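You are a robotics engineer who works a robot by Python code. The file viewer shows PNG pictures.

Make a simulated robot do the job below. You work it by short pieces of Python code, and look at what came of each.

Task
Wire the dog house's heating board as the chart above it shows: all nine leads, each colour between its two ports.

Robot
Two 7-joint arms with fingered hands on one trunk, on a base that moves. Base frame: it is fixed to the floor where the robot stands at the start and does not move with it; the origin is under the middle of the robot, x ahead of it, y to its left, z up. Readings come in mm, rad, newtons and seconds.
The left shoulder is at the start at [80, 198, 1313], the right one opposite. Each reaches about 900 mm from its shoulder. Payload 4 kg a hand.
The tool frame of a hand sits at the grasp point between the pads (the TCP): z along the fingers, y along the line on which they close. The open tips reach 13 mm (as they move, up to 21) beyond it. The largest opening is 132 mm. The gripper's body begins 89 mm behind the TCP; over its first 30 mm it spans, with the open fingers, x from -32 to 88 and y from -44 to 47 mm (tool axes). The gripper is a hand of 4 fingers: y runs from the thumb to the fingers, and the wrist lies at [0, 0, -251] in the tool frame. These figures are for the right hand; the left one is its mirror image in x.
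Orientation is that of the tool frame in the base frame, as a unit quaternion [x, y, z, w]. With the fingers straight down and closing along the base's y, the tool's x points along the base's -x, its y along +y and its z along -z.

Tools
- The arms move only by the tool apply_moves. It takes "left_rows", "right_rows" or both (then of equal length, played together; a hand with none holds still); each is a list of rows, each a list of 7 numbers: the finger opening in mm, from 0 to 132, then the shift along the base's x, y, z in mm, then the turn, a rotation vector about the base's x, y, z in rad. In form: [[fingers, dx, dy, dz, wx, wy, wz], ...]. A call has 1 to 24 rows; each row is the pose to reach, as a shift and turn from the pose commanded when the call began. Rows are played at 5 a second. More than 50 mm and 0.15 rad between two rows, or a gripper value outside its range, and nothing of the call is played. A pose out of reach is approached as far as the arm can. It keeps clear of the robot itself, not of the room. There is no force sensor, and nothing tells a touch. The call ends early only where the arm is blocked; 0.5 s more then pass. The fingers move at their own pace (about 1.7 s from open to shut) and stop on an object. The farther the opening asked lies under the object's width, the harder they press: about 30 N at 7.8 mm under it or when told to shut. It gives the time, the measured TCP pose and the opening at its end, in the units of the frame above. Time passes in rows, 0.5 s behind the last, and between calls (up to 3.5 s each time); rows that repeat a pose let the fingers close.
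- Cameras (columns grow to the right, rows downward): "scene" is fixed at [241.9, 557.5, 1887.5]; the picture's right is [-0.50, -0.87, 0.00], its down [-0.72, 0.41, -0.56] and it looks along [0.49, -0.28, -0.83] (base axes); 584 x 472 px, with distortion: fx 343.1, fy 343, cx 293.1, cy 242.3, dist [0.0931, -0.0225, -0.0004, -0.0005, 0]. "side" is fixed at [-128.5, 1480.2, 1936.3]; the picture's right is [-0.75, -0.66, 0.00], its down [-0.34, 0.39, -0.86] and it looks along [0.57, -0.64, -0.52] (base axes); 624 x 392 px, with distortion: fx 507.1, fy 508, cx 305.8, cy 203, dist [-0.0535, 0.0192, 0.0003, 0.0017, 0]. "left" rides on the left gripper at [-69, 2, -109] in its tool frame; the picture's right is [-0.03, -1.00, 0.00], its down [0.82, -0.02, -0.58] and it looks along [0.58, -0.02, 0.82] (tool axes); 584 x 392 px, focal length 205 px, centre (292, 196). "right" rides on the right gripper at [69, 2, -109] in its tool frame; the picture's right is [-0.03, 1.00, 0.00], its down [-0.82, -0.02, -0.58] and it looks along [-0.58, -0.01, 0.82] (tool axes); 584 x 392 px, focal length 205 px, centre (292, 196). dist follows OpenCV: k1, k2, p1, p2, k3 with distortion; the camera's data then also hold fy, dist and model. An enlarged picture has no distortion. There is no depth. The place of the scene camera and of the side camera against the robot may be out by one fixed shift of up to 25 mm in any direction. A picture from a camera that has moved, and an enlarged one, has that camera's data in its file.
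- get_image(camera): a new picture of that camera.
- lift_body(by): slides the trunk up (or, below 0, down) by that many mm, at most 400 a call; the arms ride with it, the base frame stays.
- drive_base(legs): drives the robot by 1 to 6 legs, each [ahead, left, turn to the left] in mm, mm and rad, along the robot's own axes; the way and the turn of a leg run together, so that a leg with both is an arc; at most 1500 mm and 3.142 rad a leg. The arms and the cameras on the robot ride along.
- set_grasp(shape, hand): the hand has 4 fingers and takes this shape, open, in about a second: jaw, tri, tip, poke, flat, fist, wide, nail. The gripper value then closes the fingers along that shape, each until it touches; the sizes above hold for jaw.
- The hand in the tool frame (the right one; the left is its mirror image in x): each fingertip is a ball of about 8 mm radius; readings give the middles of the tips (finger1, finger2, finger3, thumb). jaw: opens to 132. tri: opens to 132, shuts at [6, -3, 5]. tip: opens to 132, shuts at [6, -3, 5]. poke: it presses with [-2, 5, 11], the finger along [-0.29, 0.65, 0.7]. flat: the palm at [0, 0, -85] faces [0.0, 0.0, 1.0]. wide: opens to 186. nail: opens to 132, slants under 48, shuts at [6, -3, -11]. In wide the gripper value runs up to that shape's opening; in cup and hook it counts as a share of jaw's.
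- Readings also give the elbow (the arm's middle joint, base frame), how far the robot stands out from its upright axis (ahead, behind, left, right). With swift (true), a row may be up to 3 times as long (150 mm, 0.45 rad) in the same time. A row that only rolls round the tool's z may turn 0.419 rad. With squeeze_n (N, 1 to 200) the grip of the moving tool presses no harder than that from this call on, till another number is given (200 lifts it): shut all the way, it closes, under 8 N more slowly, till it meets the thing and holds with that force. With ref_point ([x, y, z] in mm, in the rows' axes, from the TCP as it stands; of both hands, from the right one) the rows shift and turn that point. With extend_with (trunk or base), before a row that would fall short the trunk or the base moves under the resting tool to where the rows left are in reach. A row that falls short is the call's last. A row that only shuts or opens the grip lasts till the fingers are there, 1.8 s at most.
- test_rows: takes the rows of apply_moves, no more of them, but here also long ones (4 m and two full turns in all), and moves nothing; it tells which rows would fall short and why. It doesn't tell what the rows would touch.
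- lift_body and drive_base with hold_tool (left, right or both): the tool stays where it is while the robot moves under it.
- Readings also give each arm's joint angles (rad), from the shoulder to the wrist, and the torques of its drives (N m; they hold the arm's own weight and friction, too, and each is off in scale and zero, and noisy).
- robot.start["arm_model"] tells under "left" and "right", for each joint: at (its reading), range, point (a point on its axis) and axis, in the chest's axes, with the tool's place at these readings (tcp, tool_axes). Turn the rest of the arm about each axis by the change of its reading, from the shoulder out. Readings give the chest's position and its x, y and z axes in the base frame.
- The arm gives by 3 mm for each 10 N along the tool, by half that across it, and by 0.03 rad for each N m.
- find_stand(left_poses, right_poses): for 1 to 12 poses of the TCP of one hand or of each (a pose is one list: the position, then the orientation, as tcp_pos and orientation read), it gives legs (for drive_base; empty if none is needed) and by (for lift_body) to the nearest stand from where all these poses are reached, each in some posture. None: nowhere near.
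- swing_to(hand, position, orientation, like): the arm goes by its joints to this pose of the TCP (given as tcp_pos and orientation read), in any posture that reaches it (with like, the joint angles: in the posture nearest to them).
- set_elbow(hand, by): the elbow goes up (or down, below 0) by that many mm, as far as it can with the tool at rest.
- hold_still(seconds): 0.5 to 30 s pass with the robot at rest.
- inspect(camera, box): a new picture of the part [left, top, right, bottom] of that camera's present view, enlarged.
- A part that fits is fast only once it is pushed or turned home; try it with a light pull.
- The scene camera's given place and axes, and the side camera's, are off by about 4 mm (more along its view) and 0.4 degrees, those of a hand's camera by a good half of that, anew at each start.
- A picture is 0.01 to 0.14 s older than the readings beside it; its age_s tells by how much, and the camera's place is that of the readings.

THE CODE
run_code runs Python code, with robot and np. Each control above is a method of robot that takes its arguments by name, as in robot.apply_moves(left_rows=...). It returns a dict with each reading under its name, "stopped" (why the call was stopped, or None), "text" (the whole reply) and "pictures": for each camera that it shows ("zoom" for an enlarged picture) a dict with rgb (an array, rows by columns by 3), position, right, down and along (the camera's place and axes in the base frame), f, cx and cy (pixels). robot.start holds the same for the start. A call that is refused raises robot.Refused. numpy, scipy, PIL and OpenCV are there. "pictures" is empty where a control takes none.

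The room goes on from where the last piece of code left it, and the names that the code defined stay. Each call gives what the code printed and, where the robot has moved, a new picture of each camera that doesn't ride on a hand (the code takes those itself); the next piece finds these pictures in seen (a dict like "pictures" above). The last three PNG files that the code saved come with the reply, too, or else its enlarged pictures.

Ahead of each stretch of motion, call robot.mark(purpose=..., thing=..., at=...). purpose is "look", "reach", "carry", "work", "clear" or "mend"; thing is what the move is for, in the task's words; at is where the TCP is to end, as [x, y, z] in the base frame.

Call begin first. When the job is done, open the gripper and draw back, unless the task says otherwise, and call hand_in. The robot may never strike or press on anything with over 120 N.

Request:
begin()

```text
The code runs in /workdir/runs/start0.
t: 0.0
left_tcp_pos: [406.8, 399.4, 985.7]
left_orientation: [0.0, 1.0, -0.001, -0.001]
left_grip_width: 131.8
left_shape: jaw
left_fingertips: [[-17.6, 74.5, 4.9], [18.5, 74.1, 5.3], [18.7, -74.4, 4.4], [-17.8, -74.3, 5.6]]
left_joint angles: [0.553, -0.469, 1.663, 0.84, 1.203, -2.759, 2.22]
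left_joint torques: [0.05, 10.59, 10.28, 5.63, -0.07, -0.17, -0.05]
left_elbow: [159.8, 248.7, 1133.4]
right_tcp_pos: [529.3, -3.2, 986.5]
right_orientation: [0.0, 1.0, -0.001, 0.0]
right_grip_width: 132.0
right_shape: jaw
right_fingertips: [[17.1, 74.1, 5.3], [-17.8, 73.7, 4.8], [-18.2, -74.5, 4.9], [17.8, -74.0, 5.5]]
right_joint angles: [-0.408, 0.133, 1.234, 0.621, 1.091, -2.634, -0.07]
right_joint torques: [0.64, 19.44, 11.85, 6.29, 0.03, 0.0, 0.19]
right_elbow: [258.0, -121.3, 1147.9]
trunk travel left (down, up): [-723.0, 117.0]
robot x, y, heading: [-1.4, -0.8, 0.005]
stands out: [579.0, 275.0, 483.0, 286.0]
chest position: [3.1, 0.7, 1313.4]
chest axes: [[1.0, 0.0, -0.0021], [0.0, 1.0, -0.001], [0.0021, 0.001, 1.0]]
at 0 s; pictures: scene, side
```

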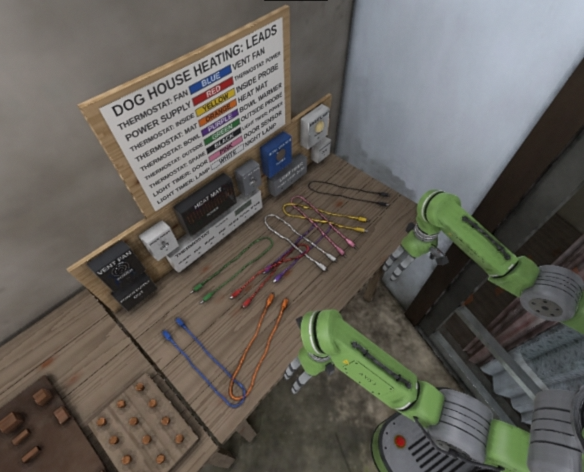

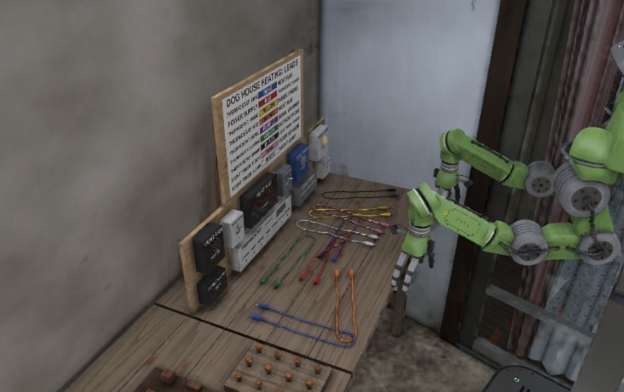

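```python
from PIL import Image
import cv2, json
print(robot.start.keys())
for k,v in robot.start.items():
    if k not in ('pictures','text'): print(k, v)
def save(p,name): Image.fromarray(p['rgb']).save(name)
r=robot.inspect(camera='scene',box=[90,0,310,220]); save(r['pictures']['zoom'],'a.png')
print({k:(v if k!='rgb' else v.shape) for k,v in r['pictures']['zoom'].items()})
r=robot.inspect(camera='scene',box=[80,170,240,320]); save(r['pictures']['zoom'],'b.png')
r=robot.inspect(camera='scene',box=[200,90,350,240]); save(r['pictures']['zoom'],'c.png')
```

```text
dict_keys(['stopped', 'text', 't', 'left_tcp_pos', 'left_orientation', 'left_grip_width', 'left_shape', 'left_fingertips', 'left_joint angles', 'left_joint torques', 'left_elbow', 'right_tcp_pos', 'right_orientation', 'right_grip_width', 'right_shape', 'right_fingertips', 'right_joint angles', 'right_joint torques', 'right_elbow', 'trunk travel left (down, up)', 'robot x, y, heading', 'stands out', 'chest position', 'chest axes', 'pictures', 'arm_model'])
stopped None
t 0.0
left_tcp_pos [406.8, 399.4, 985.7]
left_orientation [0.0, 1.0, -0.001, -0.001]
left_grip_width 131.8
left_shape jaw
left_fingertips [[-17.6, 74.5, 4.9], [18.5, 74.1, 5.3], [18.7, -74.4, 4.4], [-17.8, -74.3, 5.6]]
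left_joint angles [0.553, -0.469, 1.663, 0.84, 1.203, -2.759, 2.22]
left_joint torques [0.05, 10.59, 10.28, 5.63, -0.07, -0.17, -0.05]
left_elbow [159.8, 248.7, 1133.4]
right_tcp_pos [529.3, -3.2, 986.5]
right_orientation [0.0, 1.0, -0.001, 0.0]
right_grip_width 132.0
right_shape jaw
right_fingertips [[17.1, 74.1, 5.3], [-17.8, 73.7, 4.8], [-18.2, -74.5, 4.9], [17.8, -74.0, 5.5]]
right_joint angles [-0.408, 0.133, 1.234, 0.621, 1.091, -2.634, -0.07]
right_joint torques [0.64, 19.44, 11.85, 6.29, 0.03, 0.0, 0.19]
right_elbow [258.0, -121.3, 1147.9]
trunk travel left (down, up) [-723.0, 117.0]
robot x, y, heading [-1.4, -0.8, 0.005]
stands out [579.0, 275.0, 483.0, 286.0]
chest position [3.1, 0.7, 1313.4]
chest axes [[1.0, 0.0, -0.0021], [0.0, 1.0, -0.001], [0.0021, 0.001, 1.0]]
arm_model {'left': {'at': [0.55257, -0.46984, 1.66365, 0.83985, 1.20166, -2.75884, 2.21936], 'range': [[-1.8675, 1.8675], [-1.15192, 2.16421], [-0.45379, 1.65806], [0.03491, 2.56563], [-2.86234, 2.86234], [-2.86234, 2.86234], [-3.00197, 3.00197]], 'point': [[77.1, 196.1, 100.5], [77.3, 196.2, 0.5], [12.9, 156.5, -149.4], [157.1, 245.4, -177.4], [245.1, 299.7, -165.8], [403.0, 397.1, -72.7], [403.2, 397.2, -142.7]], 'axis': [[-0.0021, -0.001, 1.0], [0.5249, -0.8512, 0.0003], [0.5249, -0.8512, 0.0003], [0.5249, -0.8512, 0.0003], [-0.7607, -0.4693, -0.4485], [-0.5249, -0.6906, 0.4976], [-0.0033, -0.0013, 1.0]], 'slides': [False, False, False, False, False, False, False], 'tcp': [403.8, 397.4, -324.1], 'tool_axes': [[-1.0, 0.0002, -0.0033], [0.0002, 1.0, 0.0013], [0.0033, 0.0013, -1.0]]}, 'right': {'at': [-0.40876, 0.13299, 1.23412, 0.62186, 1.0917, -2.63388, -0.07016], 'range': [[-1.8675, 1.8675], [-1.15192, 2.16421], [-0.45379, 1.65806], [0.03491, 2.56563], [-2.86234, 2.86234], [-2.86234, 2.86234], [-3.00197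, 3.00197]], 'point': [[77.1, -198.9, 100.2], [77.3, -198.8, 0.1], [98.1, -189.8, -166.3], [255.7, -121.5, -164.6], [350.9, -80.2, -157.6], [524.7, -5.0, -72.9], [525.0, -4.9, -142.9]], 'axis': [[0.0021, 0.001, -1.0], [0.3975, -0.9176, -0.0001], [0.3975, -0.9176, -0.0001], [0.3975, -0.9176, -0.0001], [0.8376, 0.3628, 0.4083], [0.8655, -0.0601, -0.4972], [0.0035, 0.0009, -1.0]], 'slides': [False, False, False, False, False, False, False], 'tcp': [525.6, -4.7, -324.2], 'tool_axes': [[-1.0, -0.0001, -0.0035], [-0.0001, 1.0, 0.0009], [0.0035, 0.0009, -1.0]]}}
{'position': array([ 241.9,  557.5, 1887.5]), 'right': array([-0.4979, -0.8672,  0.    ]), 'down': array([-0.7175,  0.4119, -0.5617]), 'along': array([ 0.4871, -0.2797, -0.8273]), 'f': 770.5, 'cx': 494.5, 'cy': 523.4, 'age_s': 0.038, 'rgb': (475, 584, 3)}
at 0 s; pictures: a.png, b.png, c.png
```

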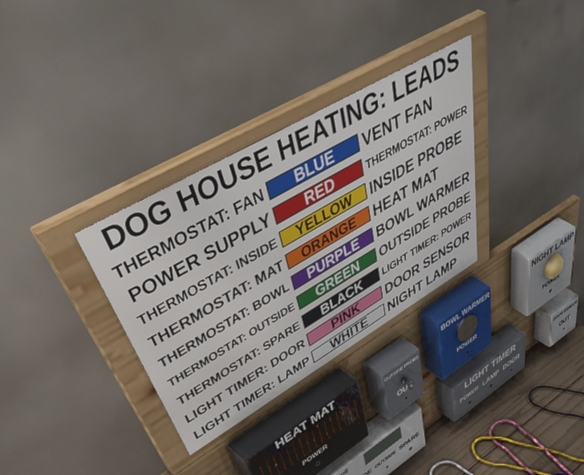

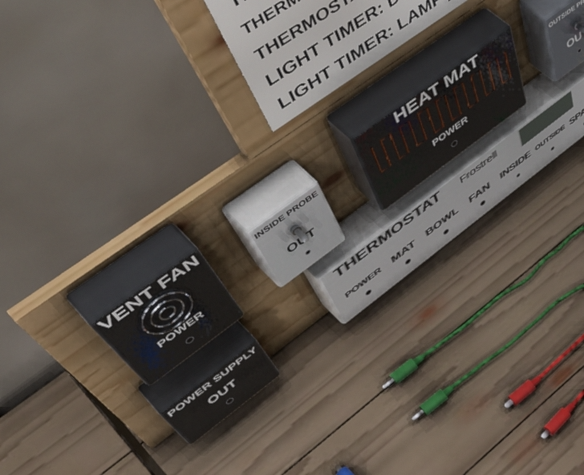

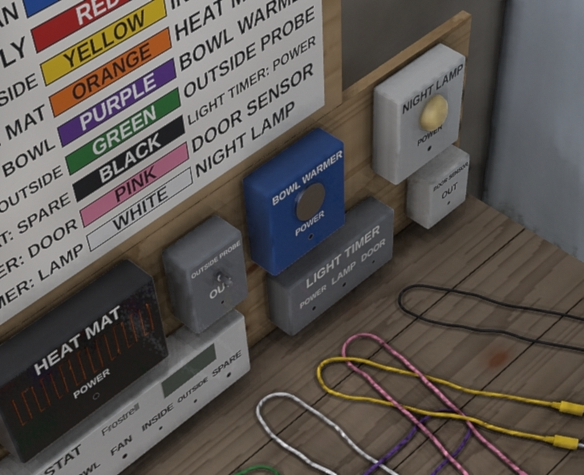

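```python
r=robot.inspect(camera='scene',box=[150,220,310,420]); save(r['pictures']['zoom'],'a.png')
r=robot.inspect(camera='scene',box=[250,160,400,310]); save(r['pictures']['zoom'],'b.png')
r=robot.inspect(camera='side',box=[230,160,420,360]); save(r['pictures']['zoom'],'c.png')
```

```text
at 0 s; pictures: a.png, b.png, c.png
```

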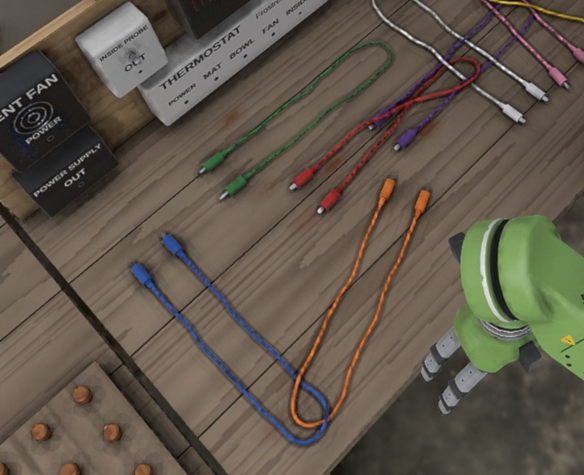

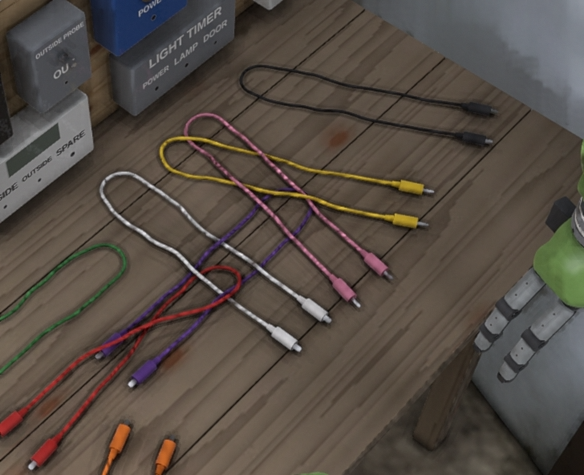

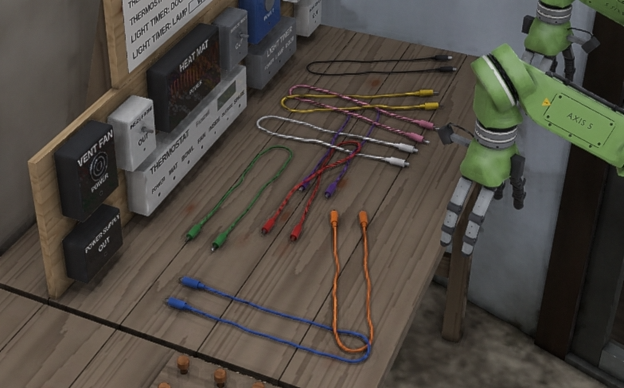

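```python
for c in ('left','right'):
    r=robot.get_image(camera=c); p=r['pictures'][c]; save(p,c+'.png'); print({k:(v if k!='rgb' else v.shape) for k,v in p.items()})
print({k:(v if k!='rgb' else v.shape) for k,v in robot.start['pictures']['scene'].items()})
print([m for m in dir(robot) if not m.startswith('_')])
```

```text
{'position': array([ 478.1,  401. , 1095.1]), 'right': array([ 2.270e-02, -9.998e-01,  8.000e-04]), 'down': array([-0.8156, -0.0181,  0.5782]), 'along': array([-0.5781, -0.0138, -0.8158]), 'f': 204.8, 'cx': 292.0, 'cy': 196.0, 'age_s': 0.03, 'rgb': (392, 584, 3)}
{'position': array([ 461.7,   -2.5, 1096.3]), 'right': array([ 2.420e-02,  9.997e-01, -8.000e-04]), 'down': array([ 0.8163, -0.0194,  0.5774]), 'along': array([ 0.5772, -0.0146, -0.8164]), 'f': 204.8, 'cx': 292.0, 'cy': 196.0, 'age_s': 0.034, 'rgb': (392, 584, 3)}
{'position': array([ 241.9,  557.5, 1887.5]), 'right': array([-0.4979, -0.8672,  0.    ]), 'down': array([-0.7175,  0.4119, -0.5617]), 'along': array([ 0.4871, -0.2797, -0.8273]), 'f': 343.1, 'cx': 293.1, 'cy': 242.3, 'fy': 343.0, 'dist': array([ 0.0931, -0.0225, -0.0004, -0.0005,  0.    ]), 'model': 'radial', 'age_s': 0.038, 'rgb': (472, 584, 3)}
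['Refused', 'start']
at 0 s; pictures: left.png, right.png
```

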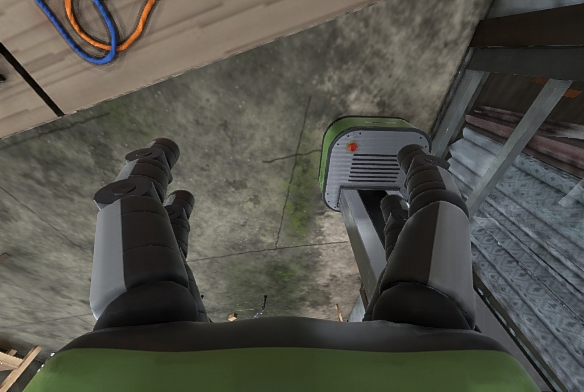

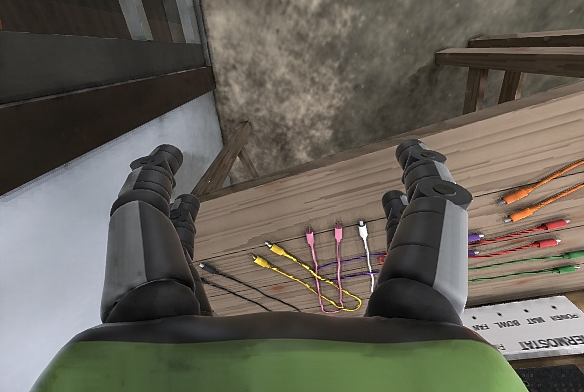

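```python
from scipy.spatial.transform import Rotation as Rot
from scipy.optimize import least_squares
from PIL import ImageDraw
np.set_printoptions(precision=3,suppress=True,linewidth=150)
def ray(p,u,v):
    if 'dist' in p and np.any(p['dist']):
        K=np.array([[p['f'],0,p['cx']],[0,p.get('fy',p['f']),p['cy']],[0,0,1]])
        x,y=cv2.undistortPoints(np.array([[[u,v]]],float),K,np.array(p['dist'],float))[0,0]
    else:
        x=(u-p['cx'])/p['f'];y=(v-p['cy'])/p['f']
    d=p['right']*x+p['down']*y+p['along']
    return np.array(p['position'],float),d/np.linalg.norm(d)
def proj(p,X):
    X=np.atleast_2d(X)-p['position']
    c=np.stack([X@p['right'],X@p['down'],X@p['along']],1)
    if 'dist' in p and np.any(p['dist']):
        K=np.array([[p['f'],0,p['cx']],[0,p.get('fy',p['f']),p['cy']],[0,0,1]])
        return cv2.projectPoints(c,np.zeros(3),np.zeros(3),K,np.array(p['dist'],float))[0][:,0]
    return np.stack([p['cx']+p['f']*c[:,0]/c[:,2],p['cy']+p['f']*c[:,1]/c[:,2]],1)
def tri(rays):
    A=np.zeros((3,3));b=np.zeros(3)
    for o,d in rays:
        M=np.eye(3)-np.outer(d,d);A+=M;b+=M@o
    X=np.linalg.solve(A,b)
    return X,[np.linalg.norm(np.cross(X-o,d)) for o,d in rays]
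def hit(p,u,v,z):
    o,d=ray(p,u,v); return o+d*(z-o[2])/d[2]
def hitpl(p,u,v,P,n):
    o,d=ray(p,u,v); return o+d*((P-o)@n)/(d@n)
Z={}
def zoom(cam,box,name,keep=True):
    p=robot.inspect(camera=cam,box=[int(round(b)) for b in box])['pictures']['zoom']; Z[name]=p
    if keep: save(p,name+'.png')
    return p
zoom('scene',[140,200,240,280],'s1');zoom('side',[205,190,305,275],'d1');zoom('right',[420,170,584,370],'r1')
```

```text
at 0 s; pictures: s1.png, d1.png, r1.png
```

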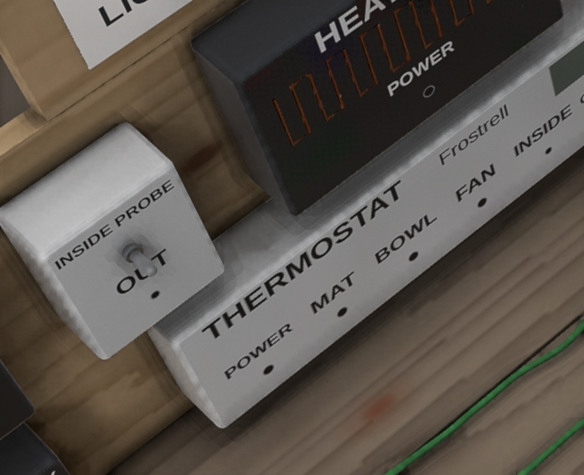

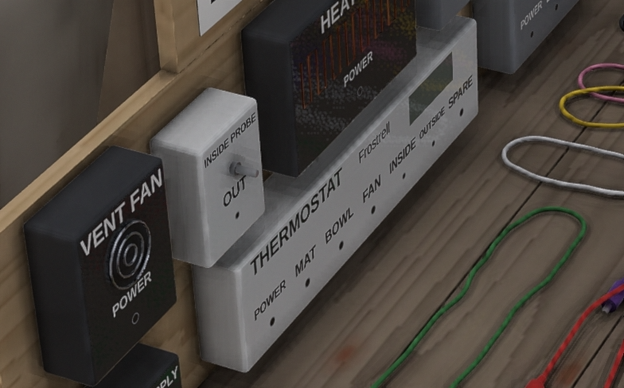

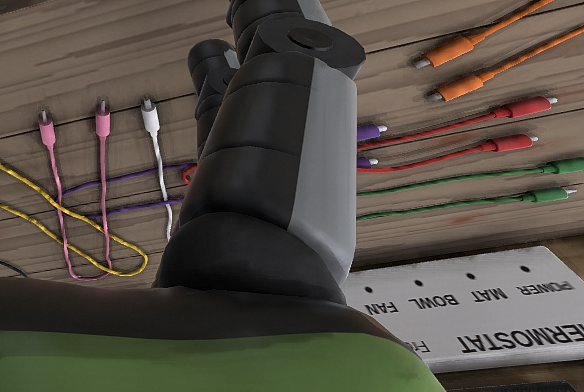

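```python
obs={'POWER':[(268,370),(272,321),(524,268)],'MAT':[(342,312),(307,282),(471,276)],'BOWL':[(413,256),(341,245),(418,283)],'FAN':[(482,202),(373,210),(368,290)]}
for k,v in obs.items():
    rs=[ray(Z[n],*uv) for n,uv in zip(['s1','d1','r1'],v)]
    print(k,tri(rs[:2]),tri([rs[0],rs[2]]),tri(rs[1:]),sep='\n  ')
zoom('scene',[215,165,315,245],'s2');zoom('scene',[260,100,360,185],'s3');zoom('scene',[90,245,190,325],'s4')
```

```text
POWER
  (array([954.607, 570.822, 862.744]), [np.float64(0.5445390311265643), np.float64(0.5445390311261766)])
  (array([948.802, 572.659, 865.396]), [np.float64(4.152931286218585), np.float64(4.1529312862187)])
  (array([948.138, 574.925, 864.857]), [np.float64(2.6084340227677814), np.float64(2.608434022767475)])
MAT
  (array([971.236, 518.777, 862.289]), [np.float64(0.5370485175256275), np.float64(0.537048517525715)])
  (array([964.057, 521.11 , 866.612]), [np.float64(4.316896219464181), np.float64(4.316896219464156)])
  (array([963.786, 524.037, 865.573]), [np.float64(2.4269470097006773), np.float64(2.4269470097008177)])
BOWL
  (array([987.445, 466.766, 862.133]), [np.float64(0.8540961917633438), np.float64(0.8540961917634183)])
  (array([980.873, 469.605, 866.145]), [np.float64(4.30646565371848), np.float64(4.306465653718481)])
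  (array([980.046, 471.995, 865.175]), [np.float64(2.220733470698171), np.float64(2.220733470698309)])
FAN
  (array([1004.453,  414.357,  860.955]), [np.float64(1.0027887881673658), np.float64(1.0027887881672666)])
  (array([996.909, 417.921, 866.439]), [np.float64(4.372318241244557), np.float64(4.372318241244634)])
  (array([996.184, 420.605, 865.035]), [np.float64(1.8774706968473287), np.float64(1.8774706968471795)])
at 0 s; pictures: s2.png, s3.png, s4.png
```

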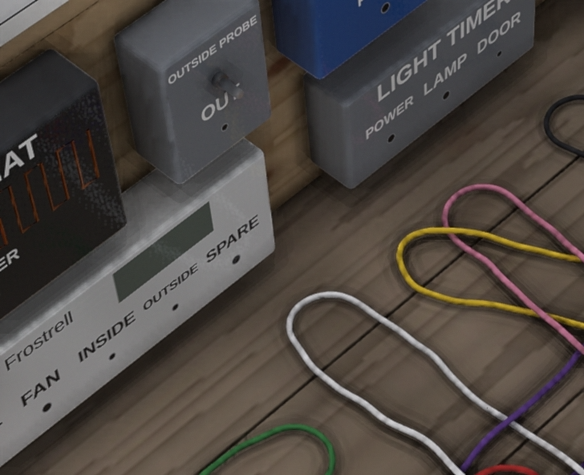

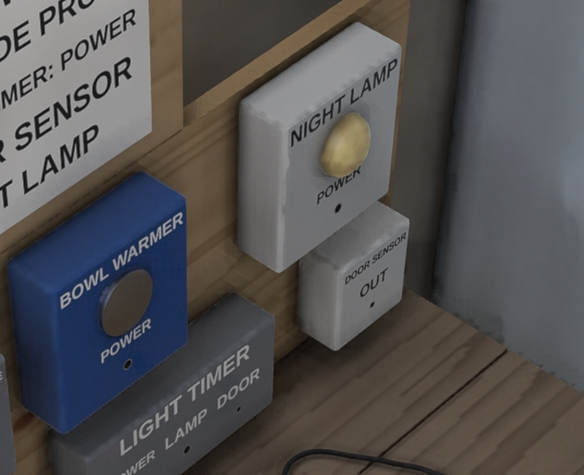

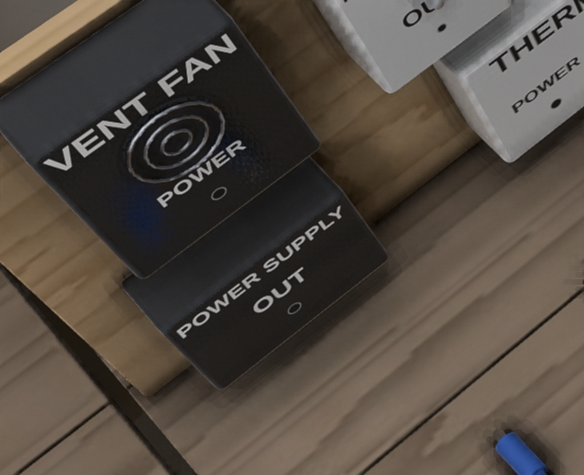

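```python
zoom('side',[262,120,352,210],'d2');zoom('side',[175,215,275,310],'d3');zoom('side',[240,150,320,230],'d4')
```

```text
at 0 s; pictures: d2.png, d3.png, d4.png
```

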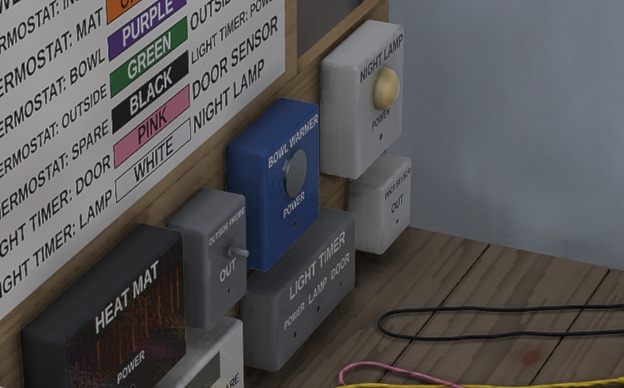

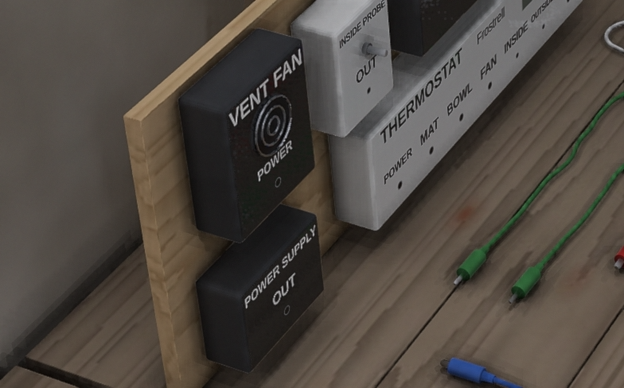

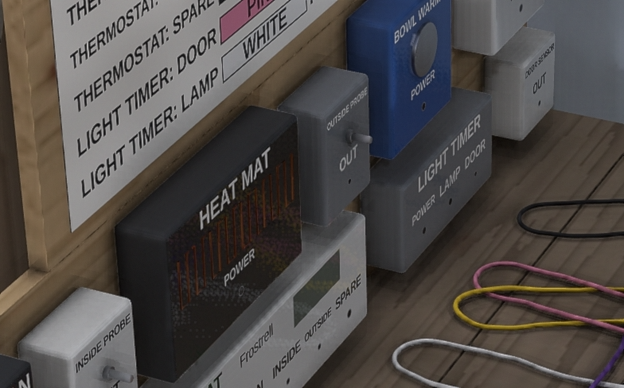

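```python
PO={'T_POWER':[('s1',268,370),('d1',272,321),('d3',400,185),('s4',556,103)],
'T_MAT':[('s1',342,312),('d1',307,282),('d3',431,151)],
'T_BOWL':[('s1',413,256),('d1',341,245)],
'T_FAN':[('s1',482,202),('d1',373,210),('s2',46,407)],
'T_INSIDE':[('s1',548,151),('d1',404,176),('s2',112,356)],
'T_OUTSIDE':[('s2',175,307),('d1',433,143),('d4',319,345)],
'T_SPARE':[('s2',236,260),('d1',461,113),('d4',349,313)],
'INPROBE':[('s1',155,295),('d1',237,215),('d3',369,90)],
'HEATMAT':[('s1',429,92)],
'OUTPROBE':[('s2',224,127),('d4',350,181)],
'BOWLW':[('s3',127,364),('d2',294,226),('d4',423,106)],
'L_POWER':[('s2',391,139),('d2',295,334),('d4',424,231)],
'L_LAMP':[('s2',446,96),('d2',318,307),('d4',450,201)],
'L_DOOR':[('s2',499,53),('d2',341,282),('d4',475,174)],
'NIGHT':[('s3',338,208),('d2',381,136)],
'DOORS':[('s3',372,305),('d2',397,221),('d4',540,100)],
'VENT':[('s4',218,193),('d3',278,182),('d1',135,319)],
'PSU':[('s4',293,309),('d3',286,311)]}
P0={}
for k,v in PO.items():
    if len(v)>1:
        X,e=tri([ray(Z[n],u,w) for n,u,w in v]);P0[k]=X;print(k,X,np.round(e,1))
A=np.array(list(P0.values()));c=A.mean(0);u,s,vt=np.linalg.svd(A[:,:2]-c[:2]);print(vt,np.arctan2(vt[1,1],vt[1,0]));print((A[:,:2]-c[:2])@vt.T)
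zoom('scene',[150,260,250,350],'s5');zoom('scene',[220,240,320,325],'s6');zoom('scene',[300,175,400,275],'s7')
```

```text
T_POWER [954.889 570.58  862.354] [0.7 0.5 1.  0.9]
T_MAT [971.284 518.631 861.491] [1.  0.4 1. ]
T_BOWL [987.445 466.766 862.133] [0.9 0.9]
T_FAN [1004.508  414.715  861.42 ] [0.6 1.4 0.8]
T_INSIDE [1020.363  362.706  861.418] [0.6 1.4 0.8]
T_OUTSIDE [1036.04   310.649  861.848] [0.8 0.8 0.4]
T_SPARE [1052.762  258.317  860.274] [1.  0.9 0.5]
INPROBE [943.572 604.745 983.277] [1.  0.4 0.7]
OUTPROBE [1053.749  253.539  982.629] [1.3 1.3]
BOWLW [1098.07   117.009  979.566] [2.  1.8 0.7]
L_POWER [1096.745  117.21   859.893] [1.1 0.6 0.9]
L_LAMP [1112.906   64.609  861.126] [0.6 0.6 0.8]
L_DOOR [1130.595   10.342  860.07 ] [1.4 1.3 1.6]
NIGHT [1161.244  -86.322  980.598] [1.2 1.2]
DOORS [1174.939 -133.978  860.689] [1.  1.6 1.2]
VENT [904.351 731.976 983.035] [1.3 0.6 0.8]
PSU [902.576 739.423 862.004] [0.6 0.6]
[[ 0.299 -0.954]
 [-0.954 -0.299]] -2.838147050207974
[[-269.949    0.101]
 [-215.474   -0.022]
 [-161.149    0.054]
 [-106.378   -0.676]
 [ -52.007   -0.266]
 [   2.356    0.328]
 [  57.293    0.007]
 [-305.934    0.693]
 [  62.148    0.493]
 [ 205.684   -1.006]
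 [ 205.096    0.199]
 [ 260.123    0.493]
 [ 317.196   -0.172]
 [ 418.603   -0.536]
 [ 468.173    0.634]
 [-439.072    0.104]
 [-446.709   -0.428]]
at 0 s; pictures: s5.png, s6.png, s7.png
```

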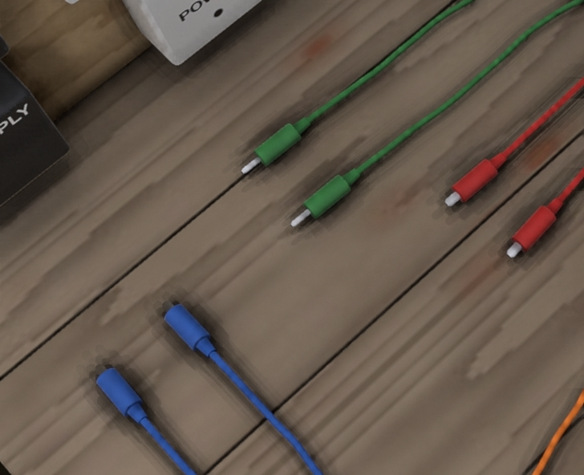

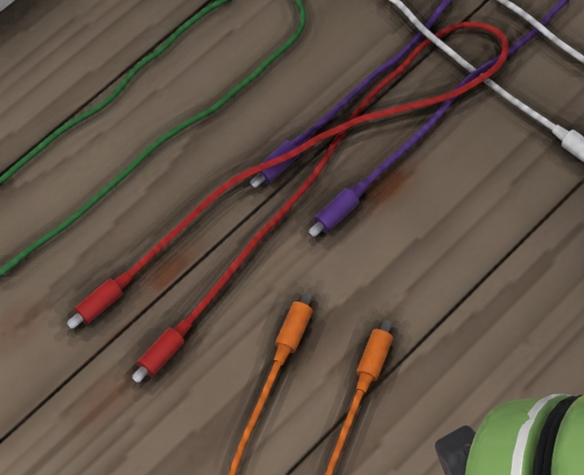

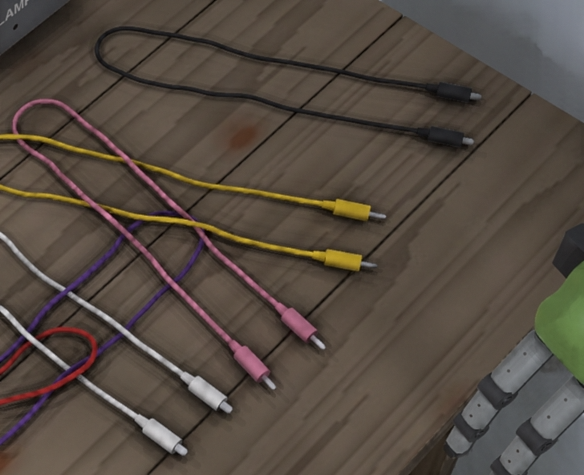

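```python
zoom('side',[240,255,345,330],'d5');zoom('side',[290,220,400,295],'d6');zoom('side',[305,180,415,255],'d7')
```

```text
at 0 s; pictures: d5.png, d6.png, d7.png
```

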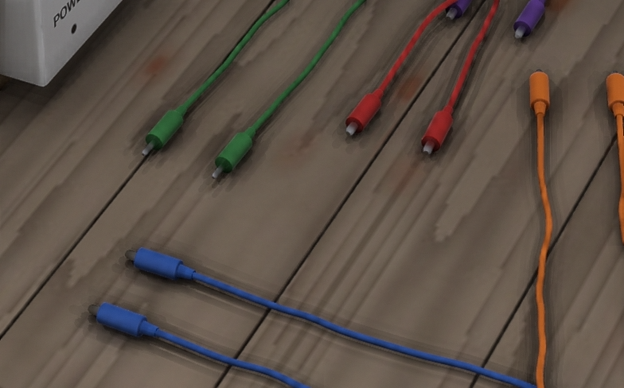

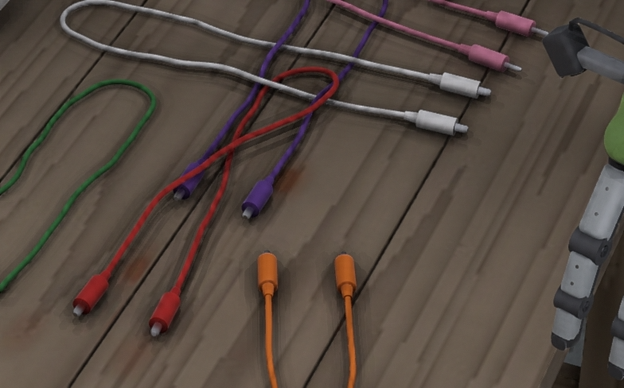

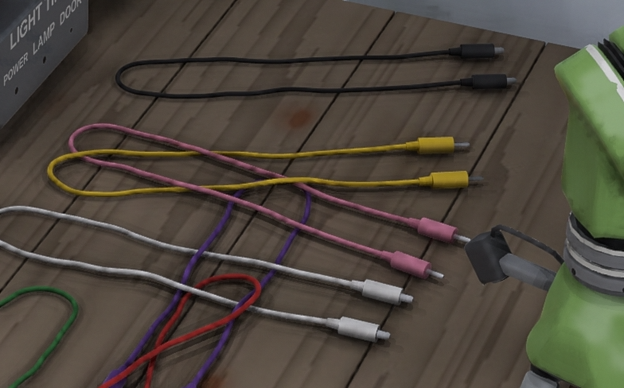

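```python
# tip end, body front, body back in scene & side zooms
PL={'green1':(('s5',(245,171),(261,158),(295,131)),('d5',(144,154),(153,141),(176,115))),
'green2':(('s5',(294,223),(310,211),(345,183)),('d5',(215,177),(223,163),(245,138))),
'blue1':(('s5',(166,302),(173,310),(199,340)),('d5',(128,255),(137,258),(177,269))),
'blue2':(('s5',(99,366),(106,374),(132,405)),('d5',(92,310),(101,313),(141,326))),
'red1':(('s6',(72,324),(83,314),(116,287)),('d6',(77,313),(84,302),(102,279))),
'red2':(('s6',(137,378),(146,367),(177,335)),('d6',(155,333),(160,321),(171,295))),
'purple2':(('s6',(314,232),(323,223),(355,195)),('d6',(247,215),(252,206),(267,185))),
'orange1':(('s6',(306,295),(302,306),(286,345)),('d6',(267,252),(267,258),(268,282))),
'orange2':(('s6',(387,322),(383,333),(368,372)),('d6',(344,252),(344,259),(346,284))),
'white1':(('s7',(185,452),(174,444),(146,424)),('d7',(389,336),(376,333),(340,325))),
'white2':(('s7',(230,410),(220,402),(192,383)),('d7',(412,299),(400,296),(365,288))),
'pink1':(('s7',(273,388),(263,375),(239,351)),('d7',(443,276),(428,271),(393,259))),
'pink2':(('s7',(323,347),(311,335),(287,314)),('d7',(470,240),(455,235),(420,225))),
'yellow1':(('s7',(377,266),(360,263),(326,258)),('d7',(483,180),(468,180),(433,180))),
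'yellow2':(('s7',(386,217),(369,213),(335,207)),('d7',(469,146),(453,145),(418,146))),
'black1':(('s7',(473,142),(462,140),(428,134)),('d7',(516,80),(506,80),(472,82))),
'black2':(('s7',(481,97),(470,95),(437,90)),('d7',(503,50),(493,50),(461,52)))}
th=0.3035
nB=np.array([np.cos(th),np.sin(th),0]);lB=np.array([-np.sin(th),np.cos(th),0]);zB=np.array([0,0,1.])
RB=np.stack([nB,lB,zB],1)
def B(X): return np.asarray(X)@RB
for k,v in P0.items(): print(k,B(v).round(1))
PG={}
for k,(a,b) in PL.items():
    pts=[tri([ray(Z[a[0]],*a[i]),ray(Z[b[0]],*b[i])])[0] for i in (1,2,3)]
    PG[k]=pts;d=B(pts[1]-pts[2])
    print(k,B((pts[1]+pts[2])/2).round(1),'body',np.linalg.norm(pts[1]-pts[2]).round(1),'tip',np.linalg.norm(pts[0]-pts[1]).round(1),'dir',np.degrees(np.arctan2(d[1],d[0])).round(0))
```

```text
T_POWER [1081.8  259.1  862.4]
T_MAT [1081.9  204.6  861.5]
T_BOWL [1081.8  150.3  862.1]
T_FAN [1082.5   95.6  861.4]
T_INSIDE [1082.1   41.2  861.4]
T_OUTSIDE [1081.5  -13.2  861.8]
T_SPARE [1081.8  -68.1  860.3]
INPROBE [1081.2  295.1  983.3]
OUTPROBE [1081.4  -73.   982.6]
BOWLW [1082.9 -216.5  979.6]
L_POWER [1081.6 -215.9  859.9]
L_LAMP [1081.4 -270.9  861.1]
L_DOOR [1082.  -328.   860.1]
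NIGHT [1082.4 -429.4  980.6]
DOORS [1081.2 -479.   860.7]
VENT [1081.8  428.2  983. ]
PSU [1082.3  435.9  862. ]
green1 [999.5 286.4 824.5] body 26.9 tip 12.6 dir 84.0
green2 [947.  288.4 825. ] body 27.4 tip 12.0 dir 86.0
blue1 [944.  401.1 823.2] body 28.8 tip 6.9 dir -2.0
blue2 [940.6 452.8 822.9] body 27.8 tip 6.7 dir -2.0
red1 [885.6 217.  827. ] body 25.4 tip 9.0 dir 86.0
red2 [834.3 214.1 827. ] body 26.6 tip 8.7 dir 95.0
purple2 [823.7  73.2 824.9] body 28.2 tip 7.9 dir 89.0
orange1 [788.4 148.6 825.9] body 27.2 tip 7.7 dir -67.0
orange2 [740.8 127.8 825. ] body 26.3 tip 7.3 dir -67.0
white1 [740.8 -64.4 822.3] body 26.9 tip 10.0 dir -178.0
white2 [ 738.6 -116.1  822.8] body 26.5 tip 9.7 dir -176.0
pink1 [ 730.8 -161.8  820.7] body 28.7 tip 14.7 dir 170.0
pink2 [ 725.6 -215.4  821.2] body 28.1 tip 13.5 dir 172.0
yellow1 [ 737.2 -289.5  821. ] body 28.8 tip 14.0 dir -144.0
yellow2 [ 763.5 -337.6  819.3] body 28.6 tip 14.5 dir -150.0
black1 [ 751.8 -454.7  820.4] body 28.8 tip 9.5 dir -153.0
black2 [ 776.  -503.5  818.7] body 28.5 tip 9.7 dir -149.0
at 0 s; pictures: none, as the robot has not moved
```

```python
zoom('scene',[300,120,584,400],'w1');zoom('side',[320,100,624,392],'w2');zoom('scene',[180,260,584,472],'w3')
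```

```text
at 0 s; pictures: w1.png, w2.png, w3.png
```

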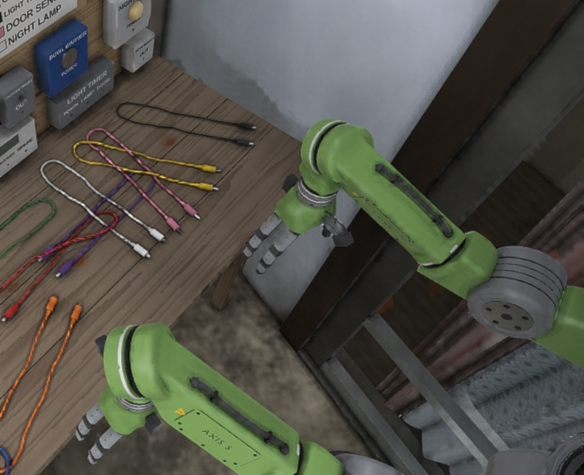

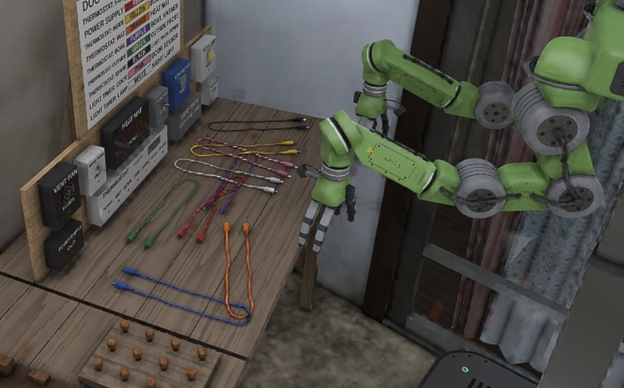

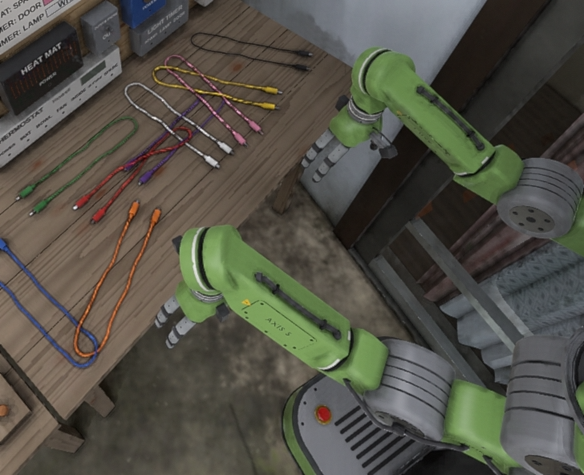

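```python
def T2(a,b): 
    X,e=tri([ray(Z[a[0]],*a[1:]),ray(Z[b[0]],*b[1:])]);return B(X).round(0),round(e[0],1)
print('door frame foot',B(hit(Z['w1'],280,333,0)),B(hit(Z['w1'],297,348,0)),B(hit(Z['w2'],362,311,0)),B(hit(Z['w2'],383,322,0)))
print('wall floor line',B(hit(Z['w1'],245,285,0)),B(hit(Z['w2'],320,288,0)),B(hit(Z['w1'],345,410,0)),B(hit(Z['w2'],435,355,0)))
print('table leg foot',B(hit(Z['w1'],218,308,0)),B(hit(Z['w2'],305,310,0)))
zt=817
for uv in [(160,57),(300,143),(235,265),(105,400),(30,475)]: print('table edge w1',B(hit(Z['w1'],*uv,zt)))
for uv in [(220,98),(320,117),(300,250),(248,360)]: print('table edge w2',B(hit(Z['w2'],*uv,zt)))
for uv in [(68,452),(105,415)]: print('legs w3',B(hit(Z['w3'],*uv,0)))
for uv in [(283,420),(300,385),(322,414),(300,470)]: print('base',(hit(Z['w3'],*uv,250)))
print('rail',T2(('w1',372,318),('w2',424,247)))
```

```text
door frame foot [ 450.613 -541.326    0.   ] [ 380.254 -534.531   -0.   ] [ 459.456 -550.017    0.   ] [ 373.681 -525.59     0.   ]
wall floor line [ 640.186 -611.251    0.   ] [ 642.736 -607.464    0.   ] [ 161.587 -461.079    0.   ] [ 171.467 -441.026    0.   ]
table leg foot [ 658.37  -473.944    0.   ] [ 666.013 -463.093   -0.   ]
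table edge w1 [1083.732 -554.588  817.   ]
table edge w1 [ 652.611 -547.509  817.   ]
table edge w1 [ 576.288 -171.814  817.   ]
table edge w1 [588.81  214.044 817.   ]
table edge w1 [597.901 391.973 817.   ]
table edge w2 [1081.861 -542.834  817.   ]
table edge w2 [ 715.294 -553.295  817.   ]
table edge w2 [587.368 148.018 817.   ]
table edge w2 [590.853 531.947 817.   ]
legs w3 [663.729 627.258   0.   ]
legs w3 [652.653 480.748   0.   ]
base [191.757 219.526 250.   ]
base [237.651 124.521 250.   ]
base [149.439 116.661 250.   ]
base [ 76.971 250.28  250.   ]
rail (array([ 287., -533.,  400.]), np.float64(6.4))
at 0 s; pictures: none, as the robot has not moved
```

```python
robot.mark(purpose='reach',thing='plug of a lead (pinch shape)',at=[529,-3,986])
r=robot.set_grasp(shape='tip',hand='right');print(r['text'])
p=robot.get_image(camera='right')['pictures']['right'];save(p,'right.png')
zoom('scene',[365,215,445,295],'h1');zoom('side',[420,150,490,235],'h2')
```

```text
t: 0.9
left_tcp_pos: [406.6, 399.4, 986.1]
left_orientation: [0.0, 1.0, -0.002, -0.001]
left_grip_width: 131.8
left_shape: jaw
left_fingertips: [[-17.6, 74.5, 4.9], [18.5, 74.1, 5.3], [18.7, -74.4, 4.4], [-17.8, -74.3, 5.6]]
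left_joint angles: [0.553, -0.469, 1.667, 0.836, 1.203, -2.759, 2.22]
left_joint torques: [0.01, 11.49, 10.01, 5.11, -0.11, -0.14, 0.04]
left_elbow: [159.2, 248.2, 1136.0]
right_tcp_pos: [529.1, -3.3, 986.0]
right_orientation: [0.0, 1.0, -0.001, -0.001]
right_grip_width: 132.0
right_shape: tip
right_fingertips: [[17.1, 74.1, 5.3], [-17.8, 73.7, 4.8], [-18.2, -74.5, 4.9], [17.8, -74.0, 5.5]]
right_joint angles: [-0.408, 0.133, 1.234, 0.621, 1.091, -2.634, -0.07]
right_joint torques: [0.7, 20.16, 11.32, 6.26, 0.02, 0.0, 0.14]
right_elbow: [258.0, -121.3, 1147.9]
trunk travel left (down, up): [-723.0, 117.0]
robot x, y, heading: [-1.4, -0.8, 0.005]
stands out: [579.0, 275.0, 483.0, 286.0]
chest position: [3.0, 0.6, 1313.4]
chest axes: [[1.0, 0.0, -0.002], [0.0, 1.0, -0.0009], [0.002, 0.0009, 1.0]]
at 1 s; pictures: scene, side, right.png, h1.png, h2.png
```

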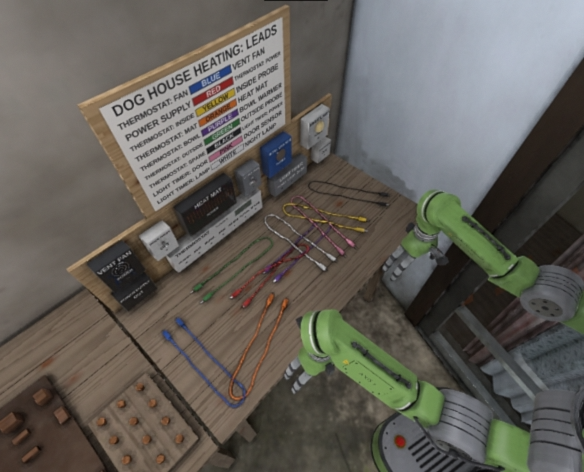

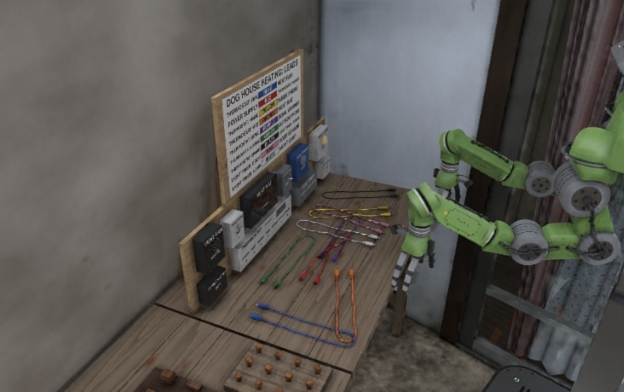

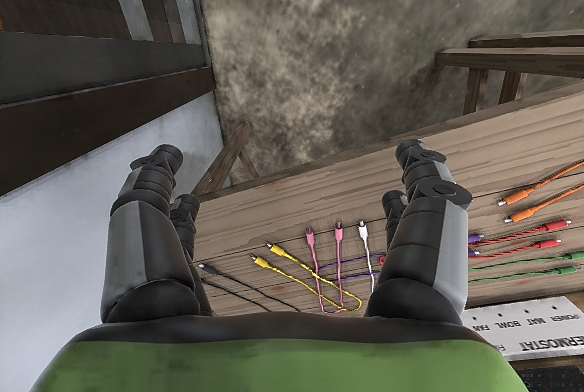

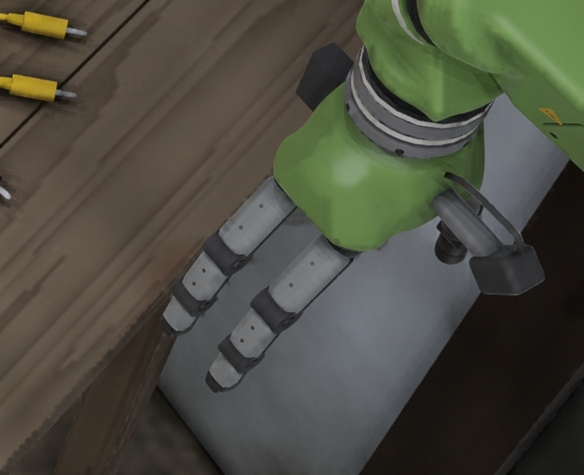

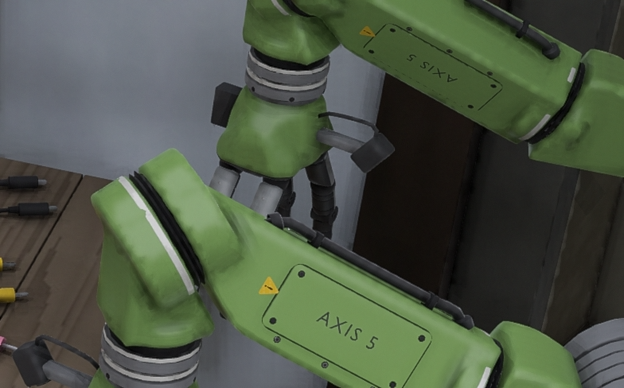

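```python
r=robot.apply_moves(right_rows=[[30,0,0,0,0,0,0]]);print(r['right_fingertips'],r['right_grip_width'],r['t'],r['pictures'].keys())
p=robot.get_image(camera='right')['pictures']['right'];save(p,'right.png')
zoom('scene',[365,215,445,295],'h1');zoom('side',[420,150,490,235],'h2')
```

```text
[[18.0, 22.9, 5.4], [-18.1, 22.7, 4.6], [-17.4, -23.0, 4.9], [18.0, -22.5, 5.0]] 29.2 4.0 dict_keys([])
at 4 s; pictures: scene, side, right.png, h1.png, h2.png
```

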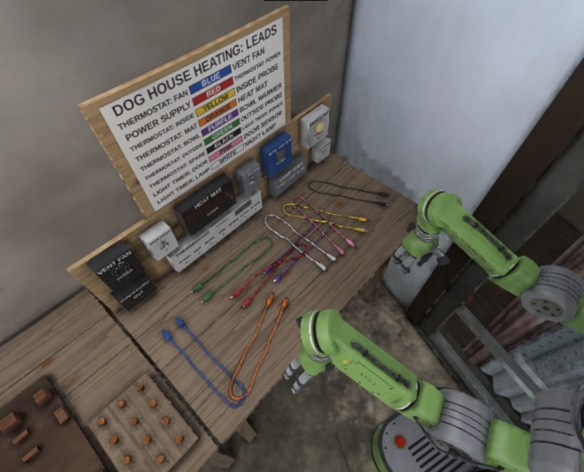

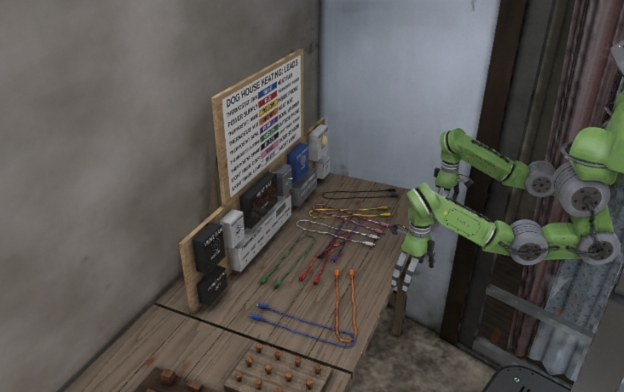

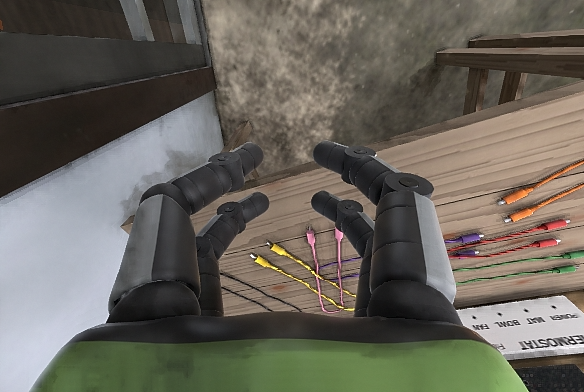

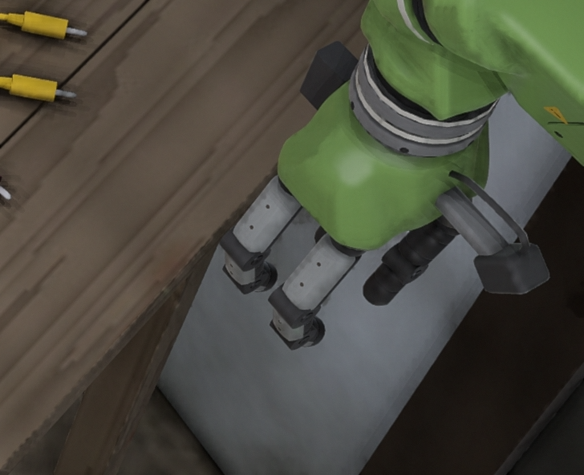

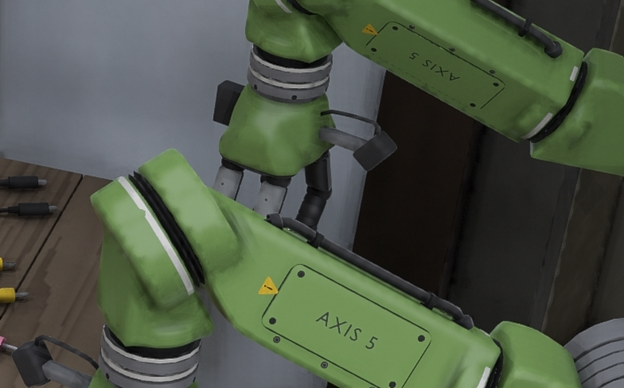

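```python
last=r
def tool(r,h): return np.array(r[h+'_tcp_pos']),Rot.from_quat(r[h+'_orientation']).as_matrix()
def draw(p,pts,name,lines=(),labels=None,scale=1):
    im=Image.fromarray(p['rgb']).convert('RGB')
    if scale!=1: im=im.resize((im.width*scale,im.height*scale),Image.LANCZOS)
    d=ImageDraw.Draw(im)
    for L in lines:
        uv=(proj(p,np.array(L))+.5)*scale-.5;d.line([tuple(x) for x in uv],fill=(0,255,255),width=1)
    if len(pts):
        for i,(u,v) in enumerate((proj(p,np.array(pts))+.5)*scale-.5):
            d.ellipse([u-2,v-2,u+2,v+2],outline=(255,0,0))
            if labels: d.text((u+4,v-4),str(labels[i]),fill=(255,255,0))
    im.save(name)
SH=np.array([7,-4,-3.])
for i,(cam,box,h) in enumerate([('side',[385,175,485,300],'left'),('side',[425,120,505,210],'right'),('scene',[370,185,460,290],'right')]):
    p=zoom(cam,box,'g%d'%i,False);P,R=tool(last,h)
    pts=[P+SH+R@np.array([x,0,z]) for z in (5,-50,-89,-119,-150,-180,-215,-251) for x in (-60,-40,0,40,60)]
    draw(p,pts,'g%d.png'%i,scale=2)
```

```text
at 4 s; pictures: g0.png, g1.png, g2.png
```

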